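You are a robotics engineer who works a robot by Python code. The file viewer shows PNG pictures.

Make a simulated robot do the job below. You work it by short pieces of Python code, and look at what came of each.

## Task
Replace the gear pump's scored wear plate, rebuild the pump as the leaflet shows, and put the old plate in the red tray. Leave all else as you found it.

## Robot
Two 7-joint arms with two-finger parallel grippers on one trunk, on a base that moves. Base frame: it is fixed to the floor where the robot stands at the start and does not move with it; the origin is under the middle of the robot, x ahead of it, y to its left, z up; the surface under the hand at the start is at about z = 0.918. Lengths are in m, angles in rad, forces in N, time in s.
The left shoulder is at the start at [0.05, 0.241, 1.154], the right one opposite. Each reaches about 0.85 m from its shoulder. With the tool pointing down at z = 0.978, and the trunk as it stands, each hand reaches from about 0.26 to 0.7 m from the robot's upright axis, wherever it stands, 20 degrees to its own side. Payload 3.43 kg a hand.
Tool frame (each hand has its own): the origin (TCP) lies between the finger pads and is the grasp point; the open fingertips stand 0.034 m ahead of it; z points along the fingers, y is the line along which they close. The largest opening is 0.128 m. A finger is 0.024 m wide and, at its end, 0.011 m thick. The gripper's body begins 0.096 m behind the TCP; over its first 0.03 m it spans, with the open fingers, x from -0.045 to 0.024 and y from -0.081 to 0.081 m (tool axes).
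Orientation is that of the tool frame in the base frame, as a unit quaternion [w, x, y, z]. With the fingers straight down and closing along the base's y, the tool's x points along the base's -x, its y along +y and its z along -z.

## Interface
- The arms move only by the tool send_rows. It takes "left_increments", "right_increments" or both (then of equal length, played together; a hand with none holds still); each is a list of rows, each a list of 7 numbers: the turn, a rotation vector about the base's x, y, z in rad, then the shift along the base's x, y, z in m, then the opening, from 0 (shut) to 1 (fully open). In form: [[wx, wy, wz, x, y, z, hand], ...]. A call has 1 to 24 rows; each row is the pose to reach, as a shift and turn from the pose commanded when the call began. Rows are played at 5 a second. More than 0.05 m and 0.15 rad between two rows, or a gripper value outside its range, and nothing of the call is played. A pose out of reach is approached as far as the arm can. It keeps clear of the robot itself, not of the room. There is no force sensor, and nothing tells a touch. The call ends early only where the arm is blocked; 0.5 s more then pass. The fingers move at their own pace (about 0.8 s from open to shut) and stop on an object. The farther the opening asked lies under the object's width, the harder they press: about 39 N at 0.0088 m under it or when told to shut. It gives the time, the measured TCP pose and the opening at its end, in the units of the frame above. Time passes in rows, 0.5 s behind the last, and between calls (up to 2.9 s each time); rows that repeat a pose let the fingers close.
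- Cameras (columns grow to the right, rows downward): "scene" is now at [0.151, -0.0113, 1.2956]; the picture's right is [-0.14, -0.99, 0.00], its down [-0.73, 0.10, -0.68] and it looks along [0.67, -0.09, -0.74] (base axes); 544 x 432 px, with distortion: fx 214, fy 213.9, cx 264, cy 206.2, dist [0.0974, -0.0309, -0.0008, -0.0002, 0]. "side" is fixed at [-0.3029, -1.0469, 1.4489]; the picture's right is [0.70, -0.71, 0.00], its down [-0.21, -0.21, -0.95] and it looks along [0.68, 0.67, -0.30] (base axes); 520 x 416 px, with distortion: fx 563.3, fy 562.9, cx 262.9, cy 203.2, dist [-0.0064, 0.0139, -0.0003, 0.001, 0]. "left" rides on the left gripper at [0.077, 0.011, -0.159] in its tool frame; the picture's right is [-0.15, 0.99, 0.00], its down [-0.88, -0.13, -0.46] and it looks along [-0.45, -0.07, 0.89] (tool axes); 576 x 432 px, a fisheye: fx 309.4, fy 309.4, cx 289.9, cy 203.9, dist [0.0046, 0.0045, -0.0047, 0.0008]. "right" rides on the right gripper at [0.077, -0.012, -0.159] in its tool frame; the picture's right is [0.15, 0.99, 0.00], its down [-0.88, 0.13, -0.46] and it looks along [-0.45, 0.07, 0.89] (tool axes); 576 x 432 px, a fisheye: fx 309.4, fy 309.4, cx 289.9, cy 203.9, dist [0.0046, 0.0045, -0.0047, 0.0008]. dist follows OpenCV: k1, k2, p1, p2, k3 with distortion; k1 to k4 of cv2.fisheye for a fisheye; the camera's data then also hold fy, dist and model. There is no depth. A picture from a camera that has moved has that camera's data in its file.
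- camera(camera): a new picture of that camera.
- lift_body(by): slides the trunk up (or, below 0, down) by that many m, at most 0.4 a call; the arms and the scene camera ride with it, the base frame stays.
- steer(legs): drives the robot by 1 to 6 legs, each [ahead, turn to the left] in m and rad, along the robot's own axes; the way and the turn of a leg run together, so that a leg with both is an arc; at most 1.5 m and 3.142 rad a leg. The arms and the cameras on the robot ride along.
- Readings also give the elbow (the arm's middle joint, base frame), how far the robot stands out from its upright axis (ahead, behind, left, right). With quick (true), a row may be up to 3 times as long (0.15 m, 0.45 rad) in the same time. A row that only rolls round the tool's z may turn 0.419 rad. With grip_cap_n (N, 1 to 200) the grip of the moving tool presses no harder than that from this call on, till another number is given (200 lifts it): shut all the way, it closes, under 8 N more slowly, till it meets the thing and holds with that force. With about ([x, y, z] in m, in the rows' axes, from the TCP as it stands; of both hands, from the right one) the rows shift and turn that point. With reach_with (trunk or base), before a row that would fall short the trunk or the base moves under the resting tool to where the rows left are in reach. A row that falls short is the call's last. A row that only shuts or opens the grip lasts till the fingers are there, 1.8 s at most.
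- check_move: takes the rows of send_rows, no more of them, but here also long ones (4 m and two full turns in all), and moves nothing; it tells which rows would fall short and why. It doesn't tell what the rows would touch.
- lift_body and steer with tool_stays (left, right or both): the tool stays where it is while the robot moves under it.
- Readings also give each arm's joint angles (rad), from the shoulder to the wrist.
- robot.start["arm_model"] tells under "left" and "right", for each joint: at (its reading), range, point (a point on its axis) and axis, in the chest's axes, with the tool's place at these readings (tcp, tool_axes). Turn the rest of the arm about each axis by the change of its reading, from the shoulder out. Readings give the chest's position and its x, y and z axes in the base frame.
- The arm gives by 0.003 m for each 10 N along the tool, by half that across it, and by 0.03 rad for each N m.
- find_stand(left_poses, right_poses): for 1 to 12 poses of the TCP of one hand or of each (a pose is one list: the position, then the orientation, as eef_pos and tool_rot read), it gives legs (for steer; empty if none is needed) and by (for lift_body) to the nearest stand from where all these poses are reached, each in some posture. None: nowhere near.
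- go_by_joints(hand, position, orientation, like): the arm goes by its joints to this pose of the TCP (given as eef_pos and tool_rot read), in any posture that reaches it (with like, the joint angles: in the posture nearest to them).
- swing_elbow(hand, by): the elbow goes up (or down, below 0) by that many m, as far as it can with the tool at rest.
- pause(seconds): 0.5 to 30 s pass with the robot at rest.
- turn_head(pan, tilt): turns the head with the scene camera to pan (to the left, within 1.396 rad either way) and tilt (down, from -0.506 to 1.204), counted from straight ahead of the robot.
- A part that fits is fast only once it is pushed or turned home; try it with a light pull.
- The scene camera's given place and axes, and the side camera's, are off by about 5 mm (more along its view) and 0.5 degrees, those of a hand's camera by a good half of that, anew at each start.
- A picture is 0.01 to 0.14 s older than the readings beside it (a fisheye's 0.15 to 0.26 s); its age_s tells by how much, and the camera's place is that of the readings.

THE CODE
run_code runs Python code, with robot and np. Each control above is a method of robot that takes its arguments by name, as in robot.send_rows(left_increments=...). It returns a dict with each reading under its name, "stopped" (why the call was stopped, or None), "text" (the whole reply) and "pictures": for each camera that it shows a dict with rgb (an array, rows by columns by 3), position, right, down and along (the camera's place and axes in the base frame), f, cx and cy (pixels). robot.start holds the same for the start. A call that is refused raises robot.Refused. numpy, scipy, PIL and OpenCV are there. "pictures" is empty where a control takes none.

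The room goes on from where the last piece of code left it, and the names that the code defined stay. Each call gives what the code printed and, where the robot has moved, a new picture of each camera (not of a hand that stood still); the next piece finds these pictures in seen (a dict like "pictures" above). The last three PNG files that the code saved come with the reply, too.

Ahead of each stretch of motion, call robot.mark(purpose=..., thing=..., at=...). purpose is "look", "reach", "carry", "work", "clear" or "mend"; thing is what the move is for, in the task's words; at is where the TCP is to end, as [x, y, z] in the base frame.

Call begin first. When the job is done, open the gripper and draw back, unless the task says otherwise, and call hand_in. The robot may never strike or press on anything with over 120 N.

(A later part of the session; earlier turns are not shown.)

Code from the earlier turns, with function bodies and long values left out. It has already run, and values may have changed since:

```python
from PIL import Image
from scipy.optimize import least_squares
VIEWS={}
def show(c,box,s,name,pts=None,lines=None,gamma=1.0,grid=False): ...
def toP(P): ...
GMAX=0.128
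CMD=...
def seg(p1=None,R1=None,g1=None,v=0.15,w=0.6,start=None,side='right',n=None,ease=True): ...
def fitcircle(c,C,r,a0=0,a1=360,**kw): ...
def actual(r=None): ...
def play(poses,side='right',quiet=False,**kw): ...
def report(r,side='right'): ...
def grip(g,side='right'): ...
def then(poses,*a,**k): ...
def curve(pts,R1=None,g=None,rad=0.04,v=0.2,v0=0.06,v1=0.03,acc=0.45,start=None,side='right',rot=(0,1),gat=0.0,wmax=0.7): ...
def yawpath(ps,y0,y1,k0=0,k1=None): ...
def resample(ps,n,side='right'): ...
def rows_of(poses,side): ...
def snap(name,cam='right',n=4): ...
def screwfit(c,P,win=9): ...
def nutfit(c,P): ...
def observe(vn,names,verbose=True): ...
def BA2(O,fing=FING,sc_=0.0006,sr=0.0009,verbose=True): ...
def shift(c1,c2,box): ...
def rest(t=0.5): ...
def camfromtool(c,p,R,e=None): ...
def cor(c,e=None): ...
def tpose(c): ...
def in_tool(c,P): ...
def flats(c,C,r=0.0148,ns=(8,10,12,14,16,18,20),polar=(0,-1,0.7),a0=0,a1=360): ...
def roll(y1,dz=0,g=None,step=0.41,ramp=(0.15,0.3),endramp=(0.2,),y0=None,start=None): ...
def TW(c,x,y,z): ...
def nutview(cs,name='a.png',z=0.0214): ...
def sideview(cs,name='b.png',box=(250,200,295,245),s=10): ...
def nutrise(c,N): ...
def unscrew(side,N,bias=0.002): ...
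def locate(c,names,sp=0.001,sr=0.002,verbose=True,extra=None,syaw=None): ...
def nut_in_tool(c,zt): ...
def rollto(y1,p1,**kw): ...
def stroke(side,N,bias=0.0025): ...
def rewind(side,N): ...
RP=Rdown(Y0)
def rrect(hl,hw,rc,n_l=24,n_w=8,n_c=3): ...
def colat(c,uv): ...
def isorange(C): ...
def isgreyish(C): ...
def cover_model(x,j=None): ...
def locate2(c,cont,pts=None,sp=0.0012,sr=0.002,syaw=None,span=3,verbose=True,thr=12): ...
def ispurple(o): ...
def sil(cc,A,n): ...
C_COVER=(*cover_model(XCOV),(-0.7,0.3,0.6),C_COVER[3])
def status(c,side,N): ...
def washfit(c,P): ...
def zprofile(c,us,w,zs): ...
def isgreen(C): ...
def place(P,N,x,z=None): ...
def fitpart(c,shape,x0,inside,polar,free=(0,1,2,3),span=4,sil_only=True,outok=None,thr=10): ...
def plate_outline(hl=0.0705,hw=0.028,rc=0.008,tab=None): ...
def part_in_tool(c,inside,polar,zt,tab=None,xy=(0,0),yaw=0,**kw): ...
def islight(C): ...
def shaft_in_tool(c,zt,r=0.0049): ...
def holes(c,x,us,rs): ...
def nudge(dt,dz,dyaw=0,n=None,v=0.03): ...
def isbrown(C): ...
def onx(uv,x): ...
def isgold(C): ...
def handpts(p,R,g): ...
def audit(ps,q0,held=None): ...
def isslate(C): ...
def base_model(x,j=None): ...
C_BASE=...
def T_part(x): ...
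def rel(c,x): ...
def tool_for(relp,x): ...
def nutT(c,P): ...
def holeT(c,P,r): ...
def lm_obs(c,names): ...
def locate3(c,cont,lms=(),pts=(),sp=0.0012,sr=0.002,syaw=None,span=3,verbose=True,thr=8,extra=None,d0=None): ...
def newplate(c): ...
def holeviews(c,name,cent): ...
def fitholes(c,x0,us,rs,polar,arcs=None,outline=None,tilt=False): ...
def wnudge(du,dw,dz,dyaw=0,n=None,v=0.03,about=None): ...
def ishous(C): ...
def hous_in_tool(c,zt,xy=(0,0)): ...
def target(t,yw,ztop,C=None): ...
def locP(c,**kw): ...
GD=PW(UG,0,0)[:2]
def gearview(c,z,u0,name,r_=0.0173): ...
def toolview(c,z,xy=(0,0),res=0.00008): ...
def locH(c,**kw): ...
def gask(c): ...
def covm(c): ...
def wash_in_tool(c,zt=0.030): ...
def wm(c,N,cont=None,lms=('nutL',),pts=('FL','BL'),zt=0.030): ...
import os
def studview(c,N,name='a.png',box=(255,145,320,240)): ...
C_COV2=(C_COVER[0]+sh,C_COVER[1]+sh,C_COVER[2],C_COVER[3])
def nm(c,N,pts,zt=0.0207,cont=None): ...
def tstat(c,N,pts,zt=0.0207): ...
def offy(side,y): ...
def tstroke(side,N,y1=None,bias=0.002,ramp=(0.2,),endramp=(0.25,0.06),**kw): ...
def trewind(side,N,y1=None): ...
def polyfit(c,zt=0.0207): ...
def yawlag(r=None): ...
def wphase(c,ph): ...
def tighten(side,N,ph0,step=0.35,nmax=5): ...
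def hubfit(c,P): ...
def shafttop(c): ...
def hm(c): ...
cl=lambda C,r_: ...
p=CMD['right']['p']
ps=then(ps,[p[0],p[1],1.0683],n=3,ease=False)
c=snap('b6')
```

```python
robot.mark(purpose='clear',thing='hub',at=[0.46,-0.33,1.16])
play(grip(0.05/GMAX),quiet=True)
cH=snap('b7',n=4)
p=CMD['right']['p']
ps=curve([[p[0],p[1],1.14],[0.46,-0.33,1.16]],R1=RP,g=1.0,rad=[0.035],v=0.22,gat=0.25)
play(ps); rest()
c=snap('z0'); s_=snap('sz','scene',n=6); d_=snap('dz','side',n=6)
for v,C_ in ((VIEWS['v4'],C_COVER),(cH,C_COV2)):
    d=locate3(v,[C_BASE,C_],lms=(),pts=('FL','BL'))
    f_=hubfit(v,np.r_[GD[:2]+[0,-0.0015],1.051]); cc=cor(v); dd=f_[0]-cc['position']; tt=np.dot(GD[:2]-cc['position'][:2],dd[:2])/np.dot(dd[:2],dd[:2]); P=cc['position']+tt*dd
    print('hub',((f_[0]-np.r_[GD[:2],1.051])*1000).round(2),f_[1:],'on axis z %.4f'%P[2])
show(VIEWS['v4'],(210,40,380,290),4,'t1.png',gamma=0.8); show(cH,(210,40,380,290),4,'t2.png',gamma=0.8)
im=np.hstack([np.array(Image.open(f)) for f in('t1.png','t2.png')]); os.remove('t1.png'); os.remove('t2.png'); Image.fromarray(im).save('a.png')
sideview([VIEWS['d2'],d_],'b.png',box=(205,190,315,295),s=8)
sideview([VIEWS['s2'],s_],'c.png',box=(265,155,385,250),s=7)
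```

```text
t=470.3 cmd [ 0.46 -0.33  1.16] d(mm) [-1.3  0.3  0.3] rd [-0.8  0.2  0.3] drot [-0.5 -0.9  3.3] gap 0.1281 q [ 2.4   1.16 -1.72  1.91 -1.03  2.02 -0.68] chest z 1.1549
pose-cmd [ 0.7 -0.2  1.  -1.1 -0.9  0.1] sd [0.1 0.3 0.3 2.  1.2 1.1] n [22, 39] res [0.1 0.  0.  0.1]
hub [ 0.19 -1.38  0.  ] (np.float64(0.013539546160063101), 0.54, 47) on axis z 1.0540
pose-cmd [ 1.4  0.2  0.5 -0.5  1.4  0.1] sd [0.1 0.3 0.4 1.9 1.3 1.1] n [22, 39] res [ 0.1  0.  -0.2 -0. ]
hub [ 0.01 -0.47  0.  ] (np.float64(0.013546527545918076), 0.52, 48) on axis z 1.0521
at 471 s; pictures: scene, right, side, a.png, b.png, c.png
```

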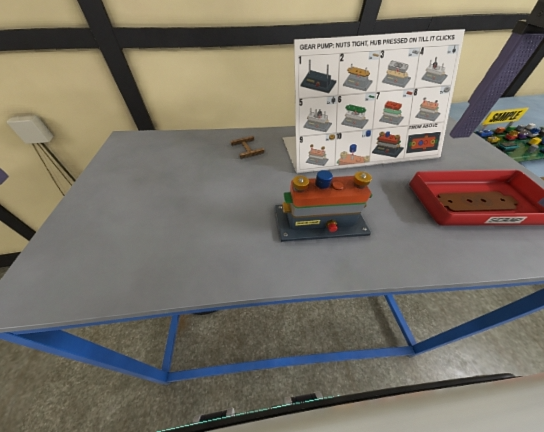

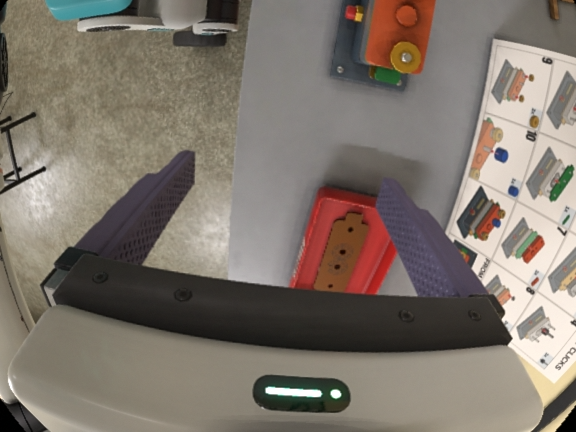

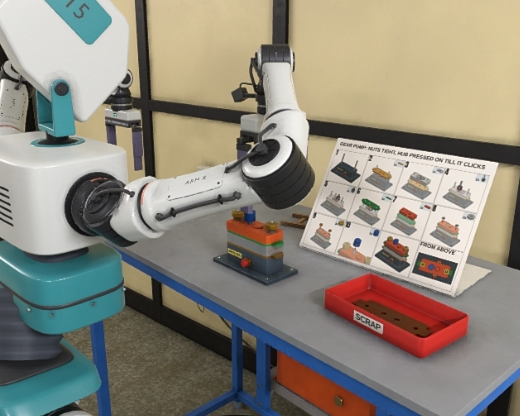

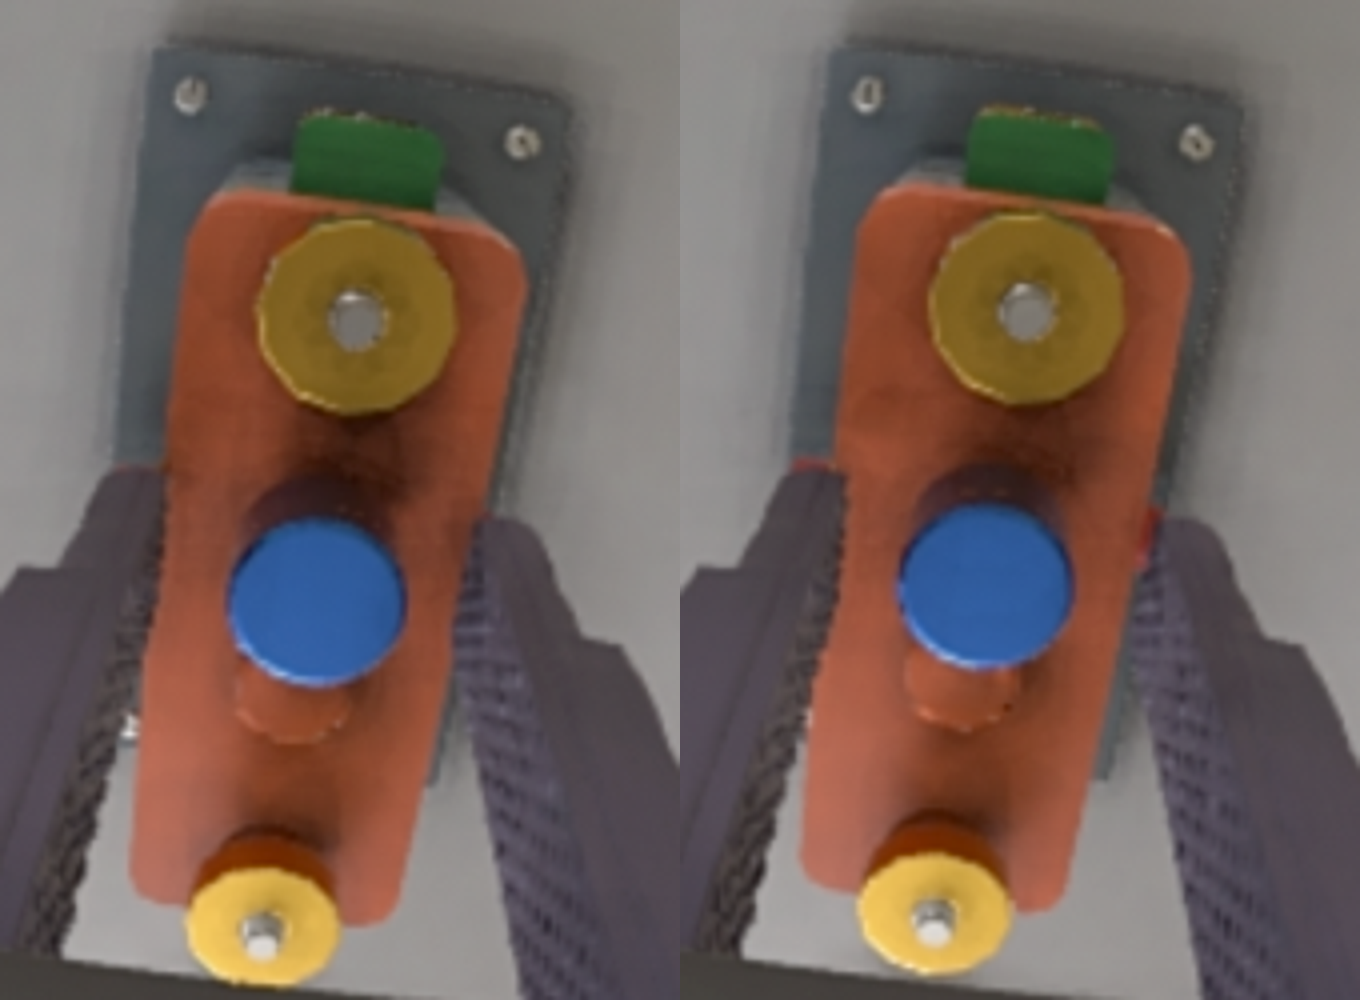

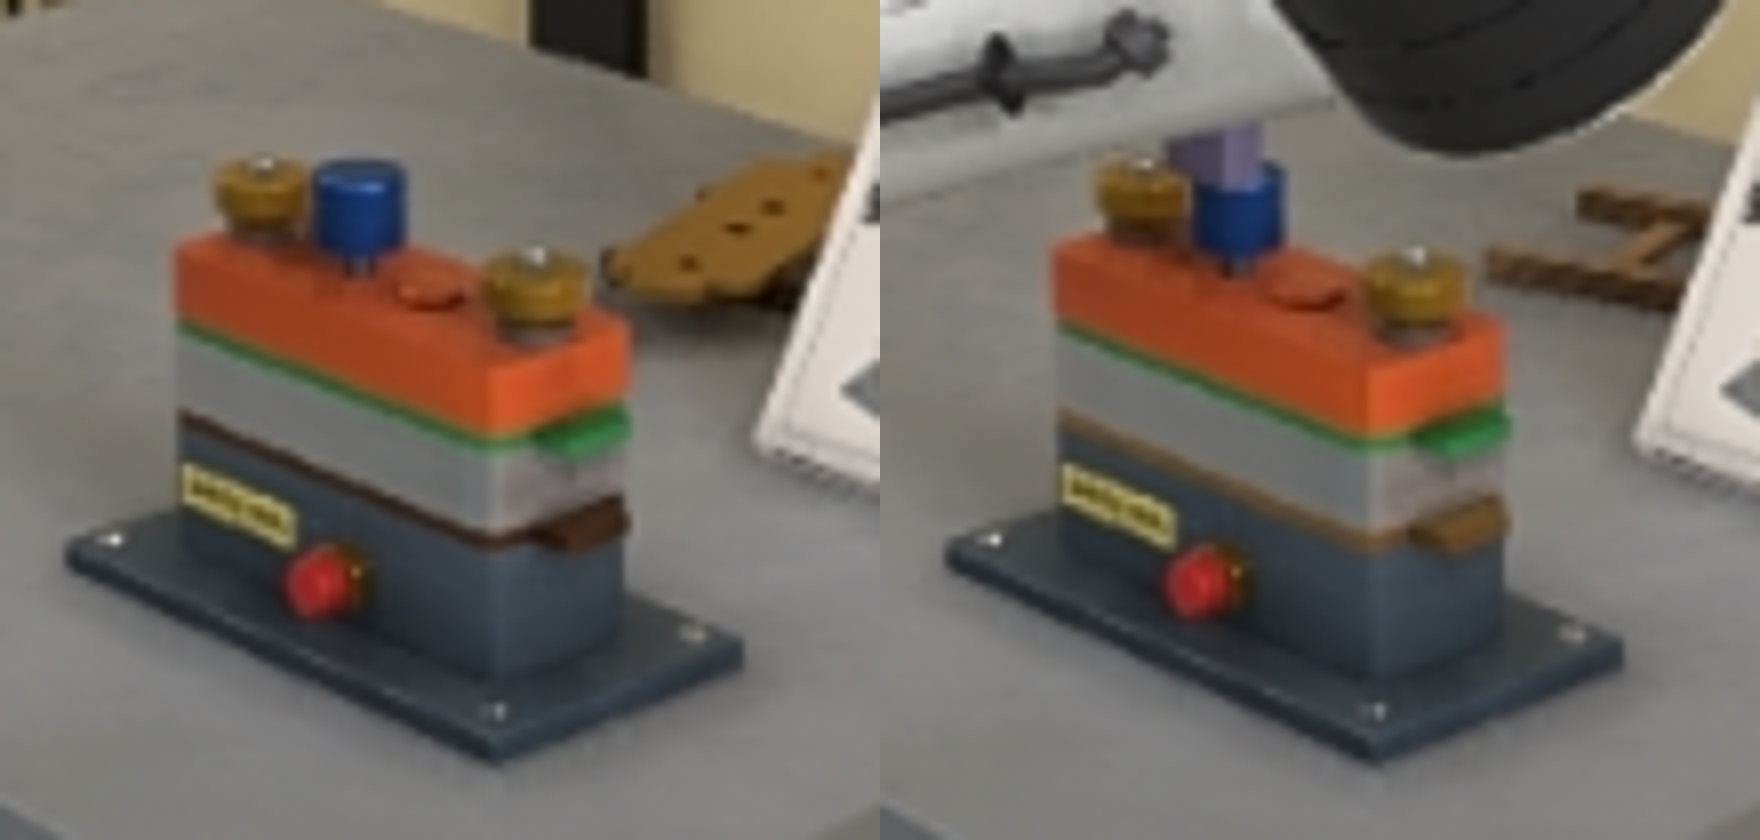

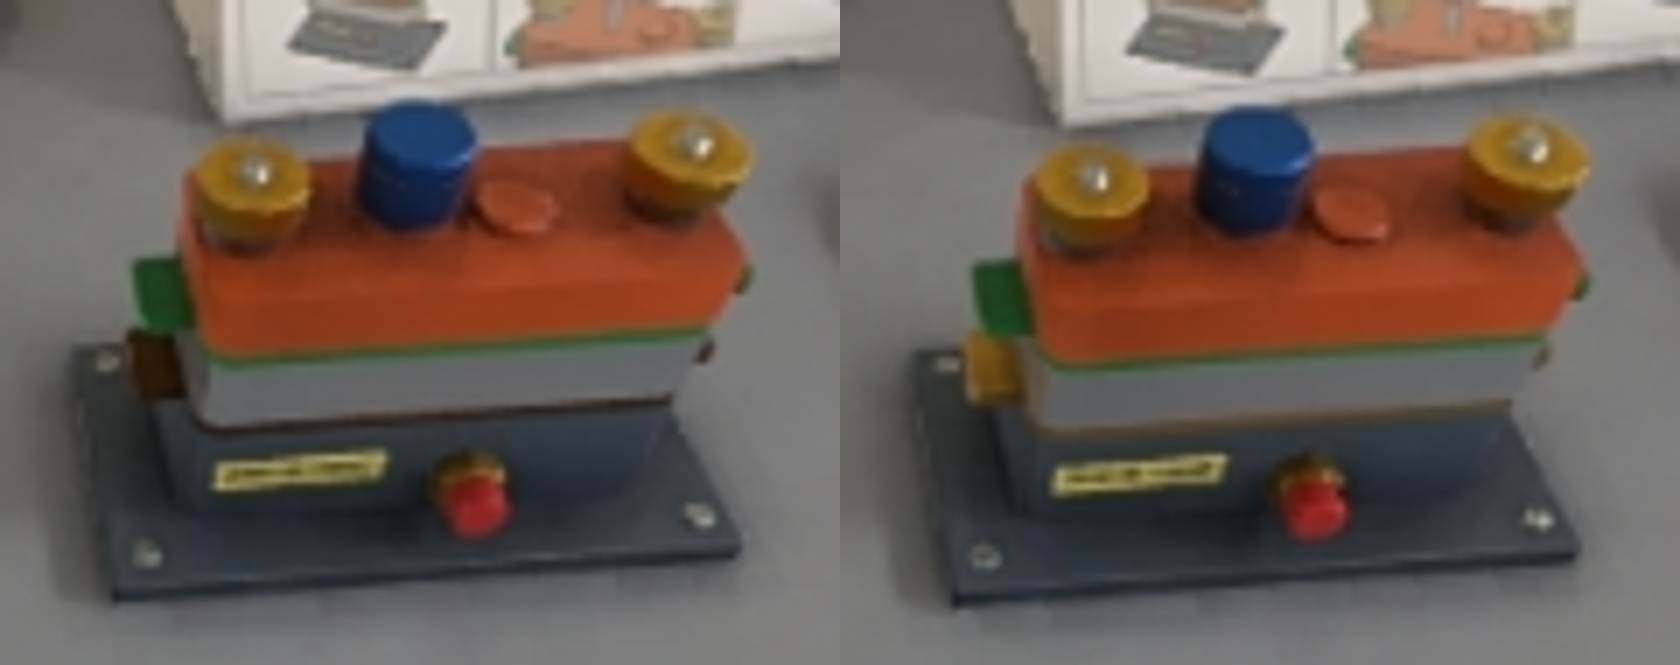

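```python
from scipy.ndimage import map_coordinates, gaussian_filter
def shift(A,B,box):
    A=A.astype(float);B=B.astype(float); ys,xs=np.mgrid[box[1]:box[3],box[0]:box[2]]
    def f(x):
        r=[]
        for k in range(3):
            b=map_coordinates(gaussian_filter(B[...,k],0.6),[ys+x[1],xs+x[0]],order=3); r.append((b*x[2]+x[3]-gaussian_filter(A[...,k],0.6)[ys,xs]).ravel())
        return np.concatenate(r)
    return least_squares(f,[0,0,1,0],loss='soft_l1',f_scale=4).x[:2].round(2)
A=VIEWS['d2']['rgb'];B=VIEWS['dz']['rgb']
for n_,bx in (('right nut',(265,220,280,232)),('left nut',(231,209,242,219)),('hub bottom',(245,216,256,224)),('port (fixed)',(239,256,253,269)),('label (fixed)',(226,246,243,259)),('cover corner',(260,234,275,247)),('tray',(320,275,470,360)),('leaflet',(340,150,480,290))): print(n_,shift(A,B,bx),'px')
Image.fromarray(np.vstack([np.hstack([VIEWS['s2']['rgb'][:416,:520],VIEWS['sz']['rgb'][:416,:520]]),np.hstack([A,B])])).resize((1560,1248),Image.BICUBIC).save('a.png')
```

```text
right nut [0.05 0.03] px
left nut [0.17 0.09] px
hub bottom [-0.22 -0.08] px
port (fixed) [-0.01  0.  ] px
label (fixed) [-0.02  0.  ] px
cover corner [-0.19  0.07] px
tray [ 0.24 -0.1 ] px
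leaflet [ 0.   -0.01] px
at 471 s; pictures: a.png
```

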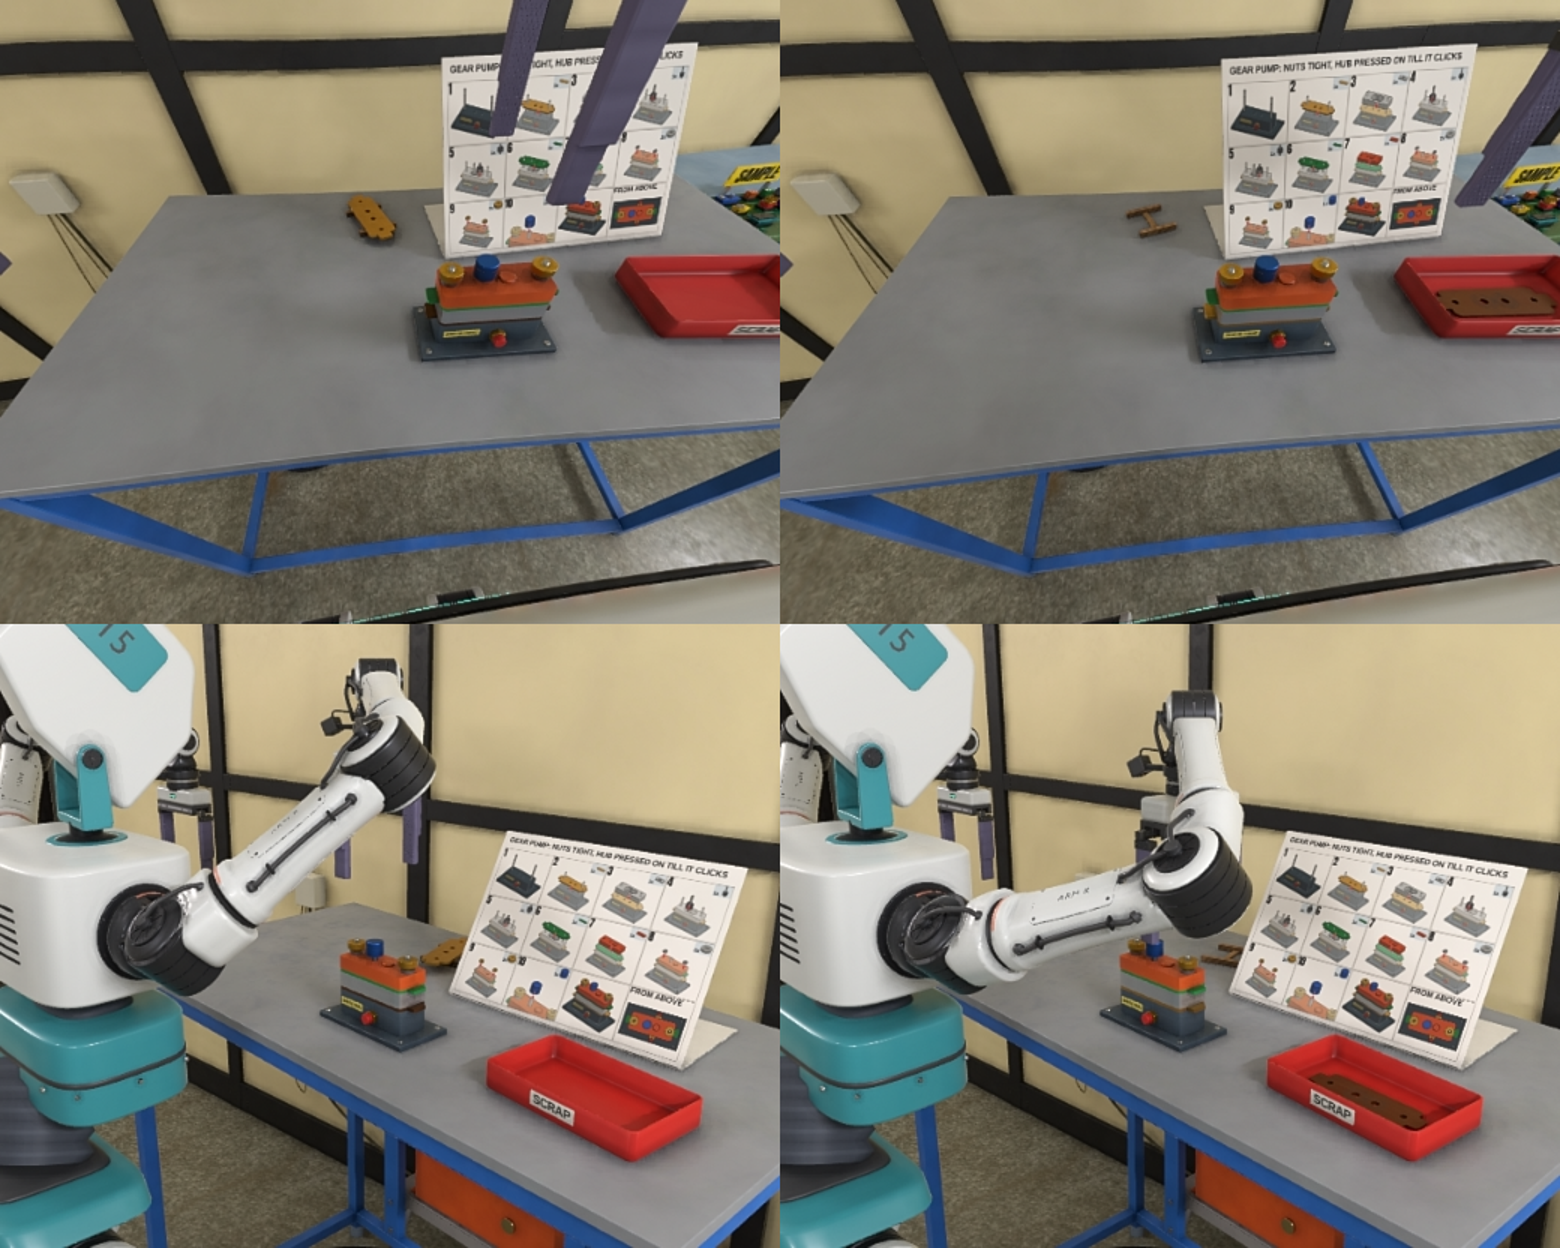

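Request:
hand_in()

```text
Handed in.
```

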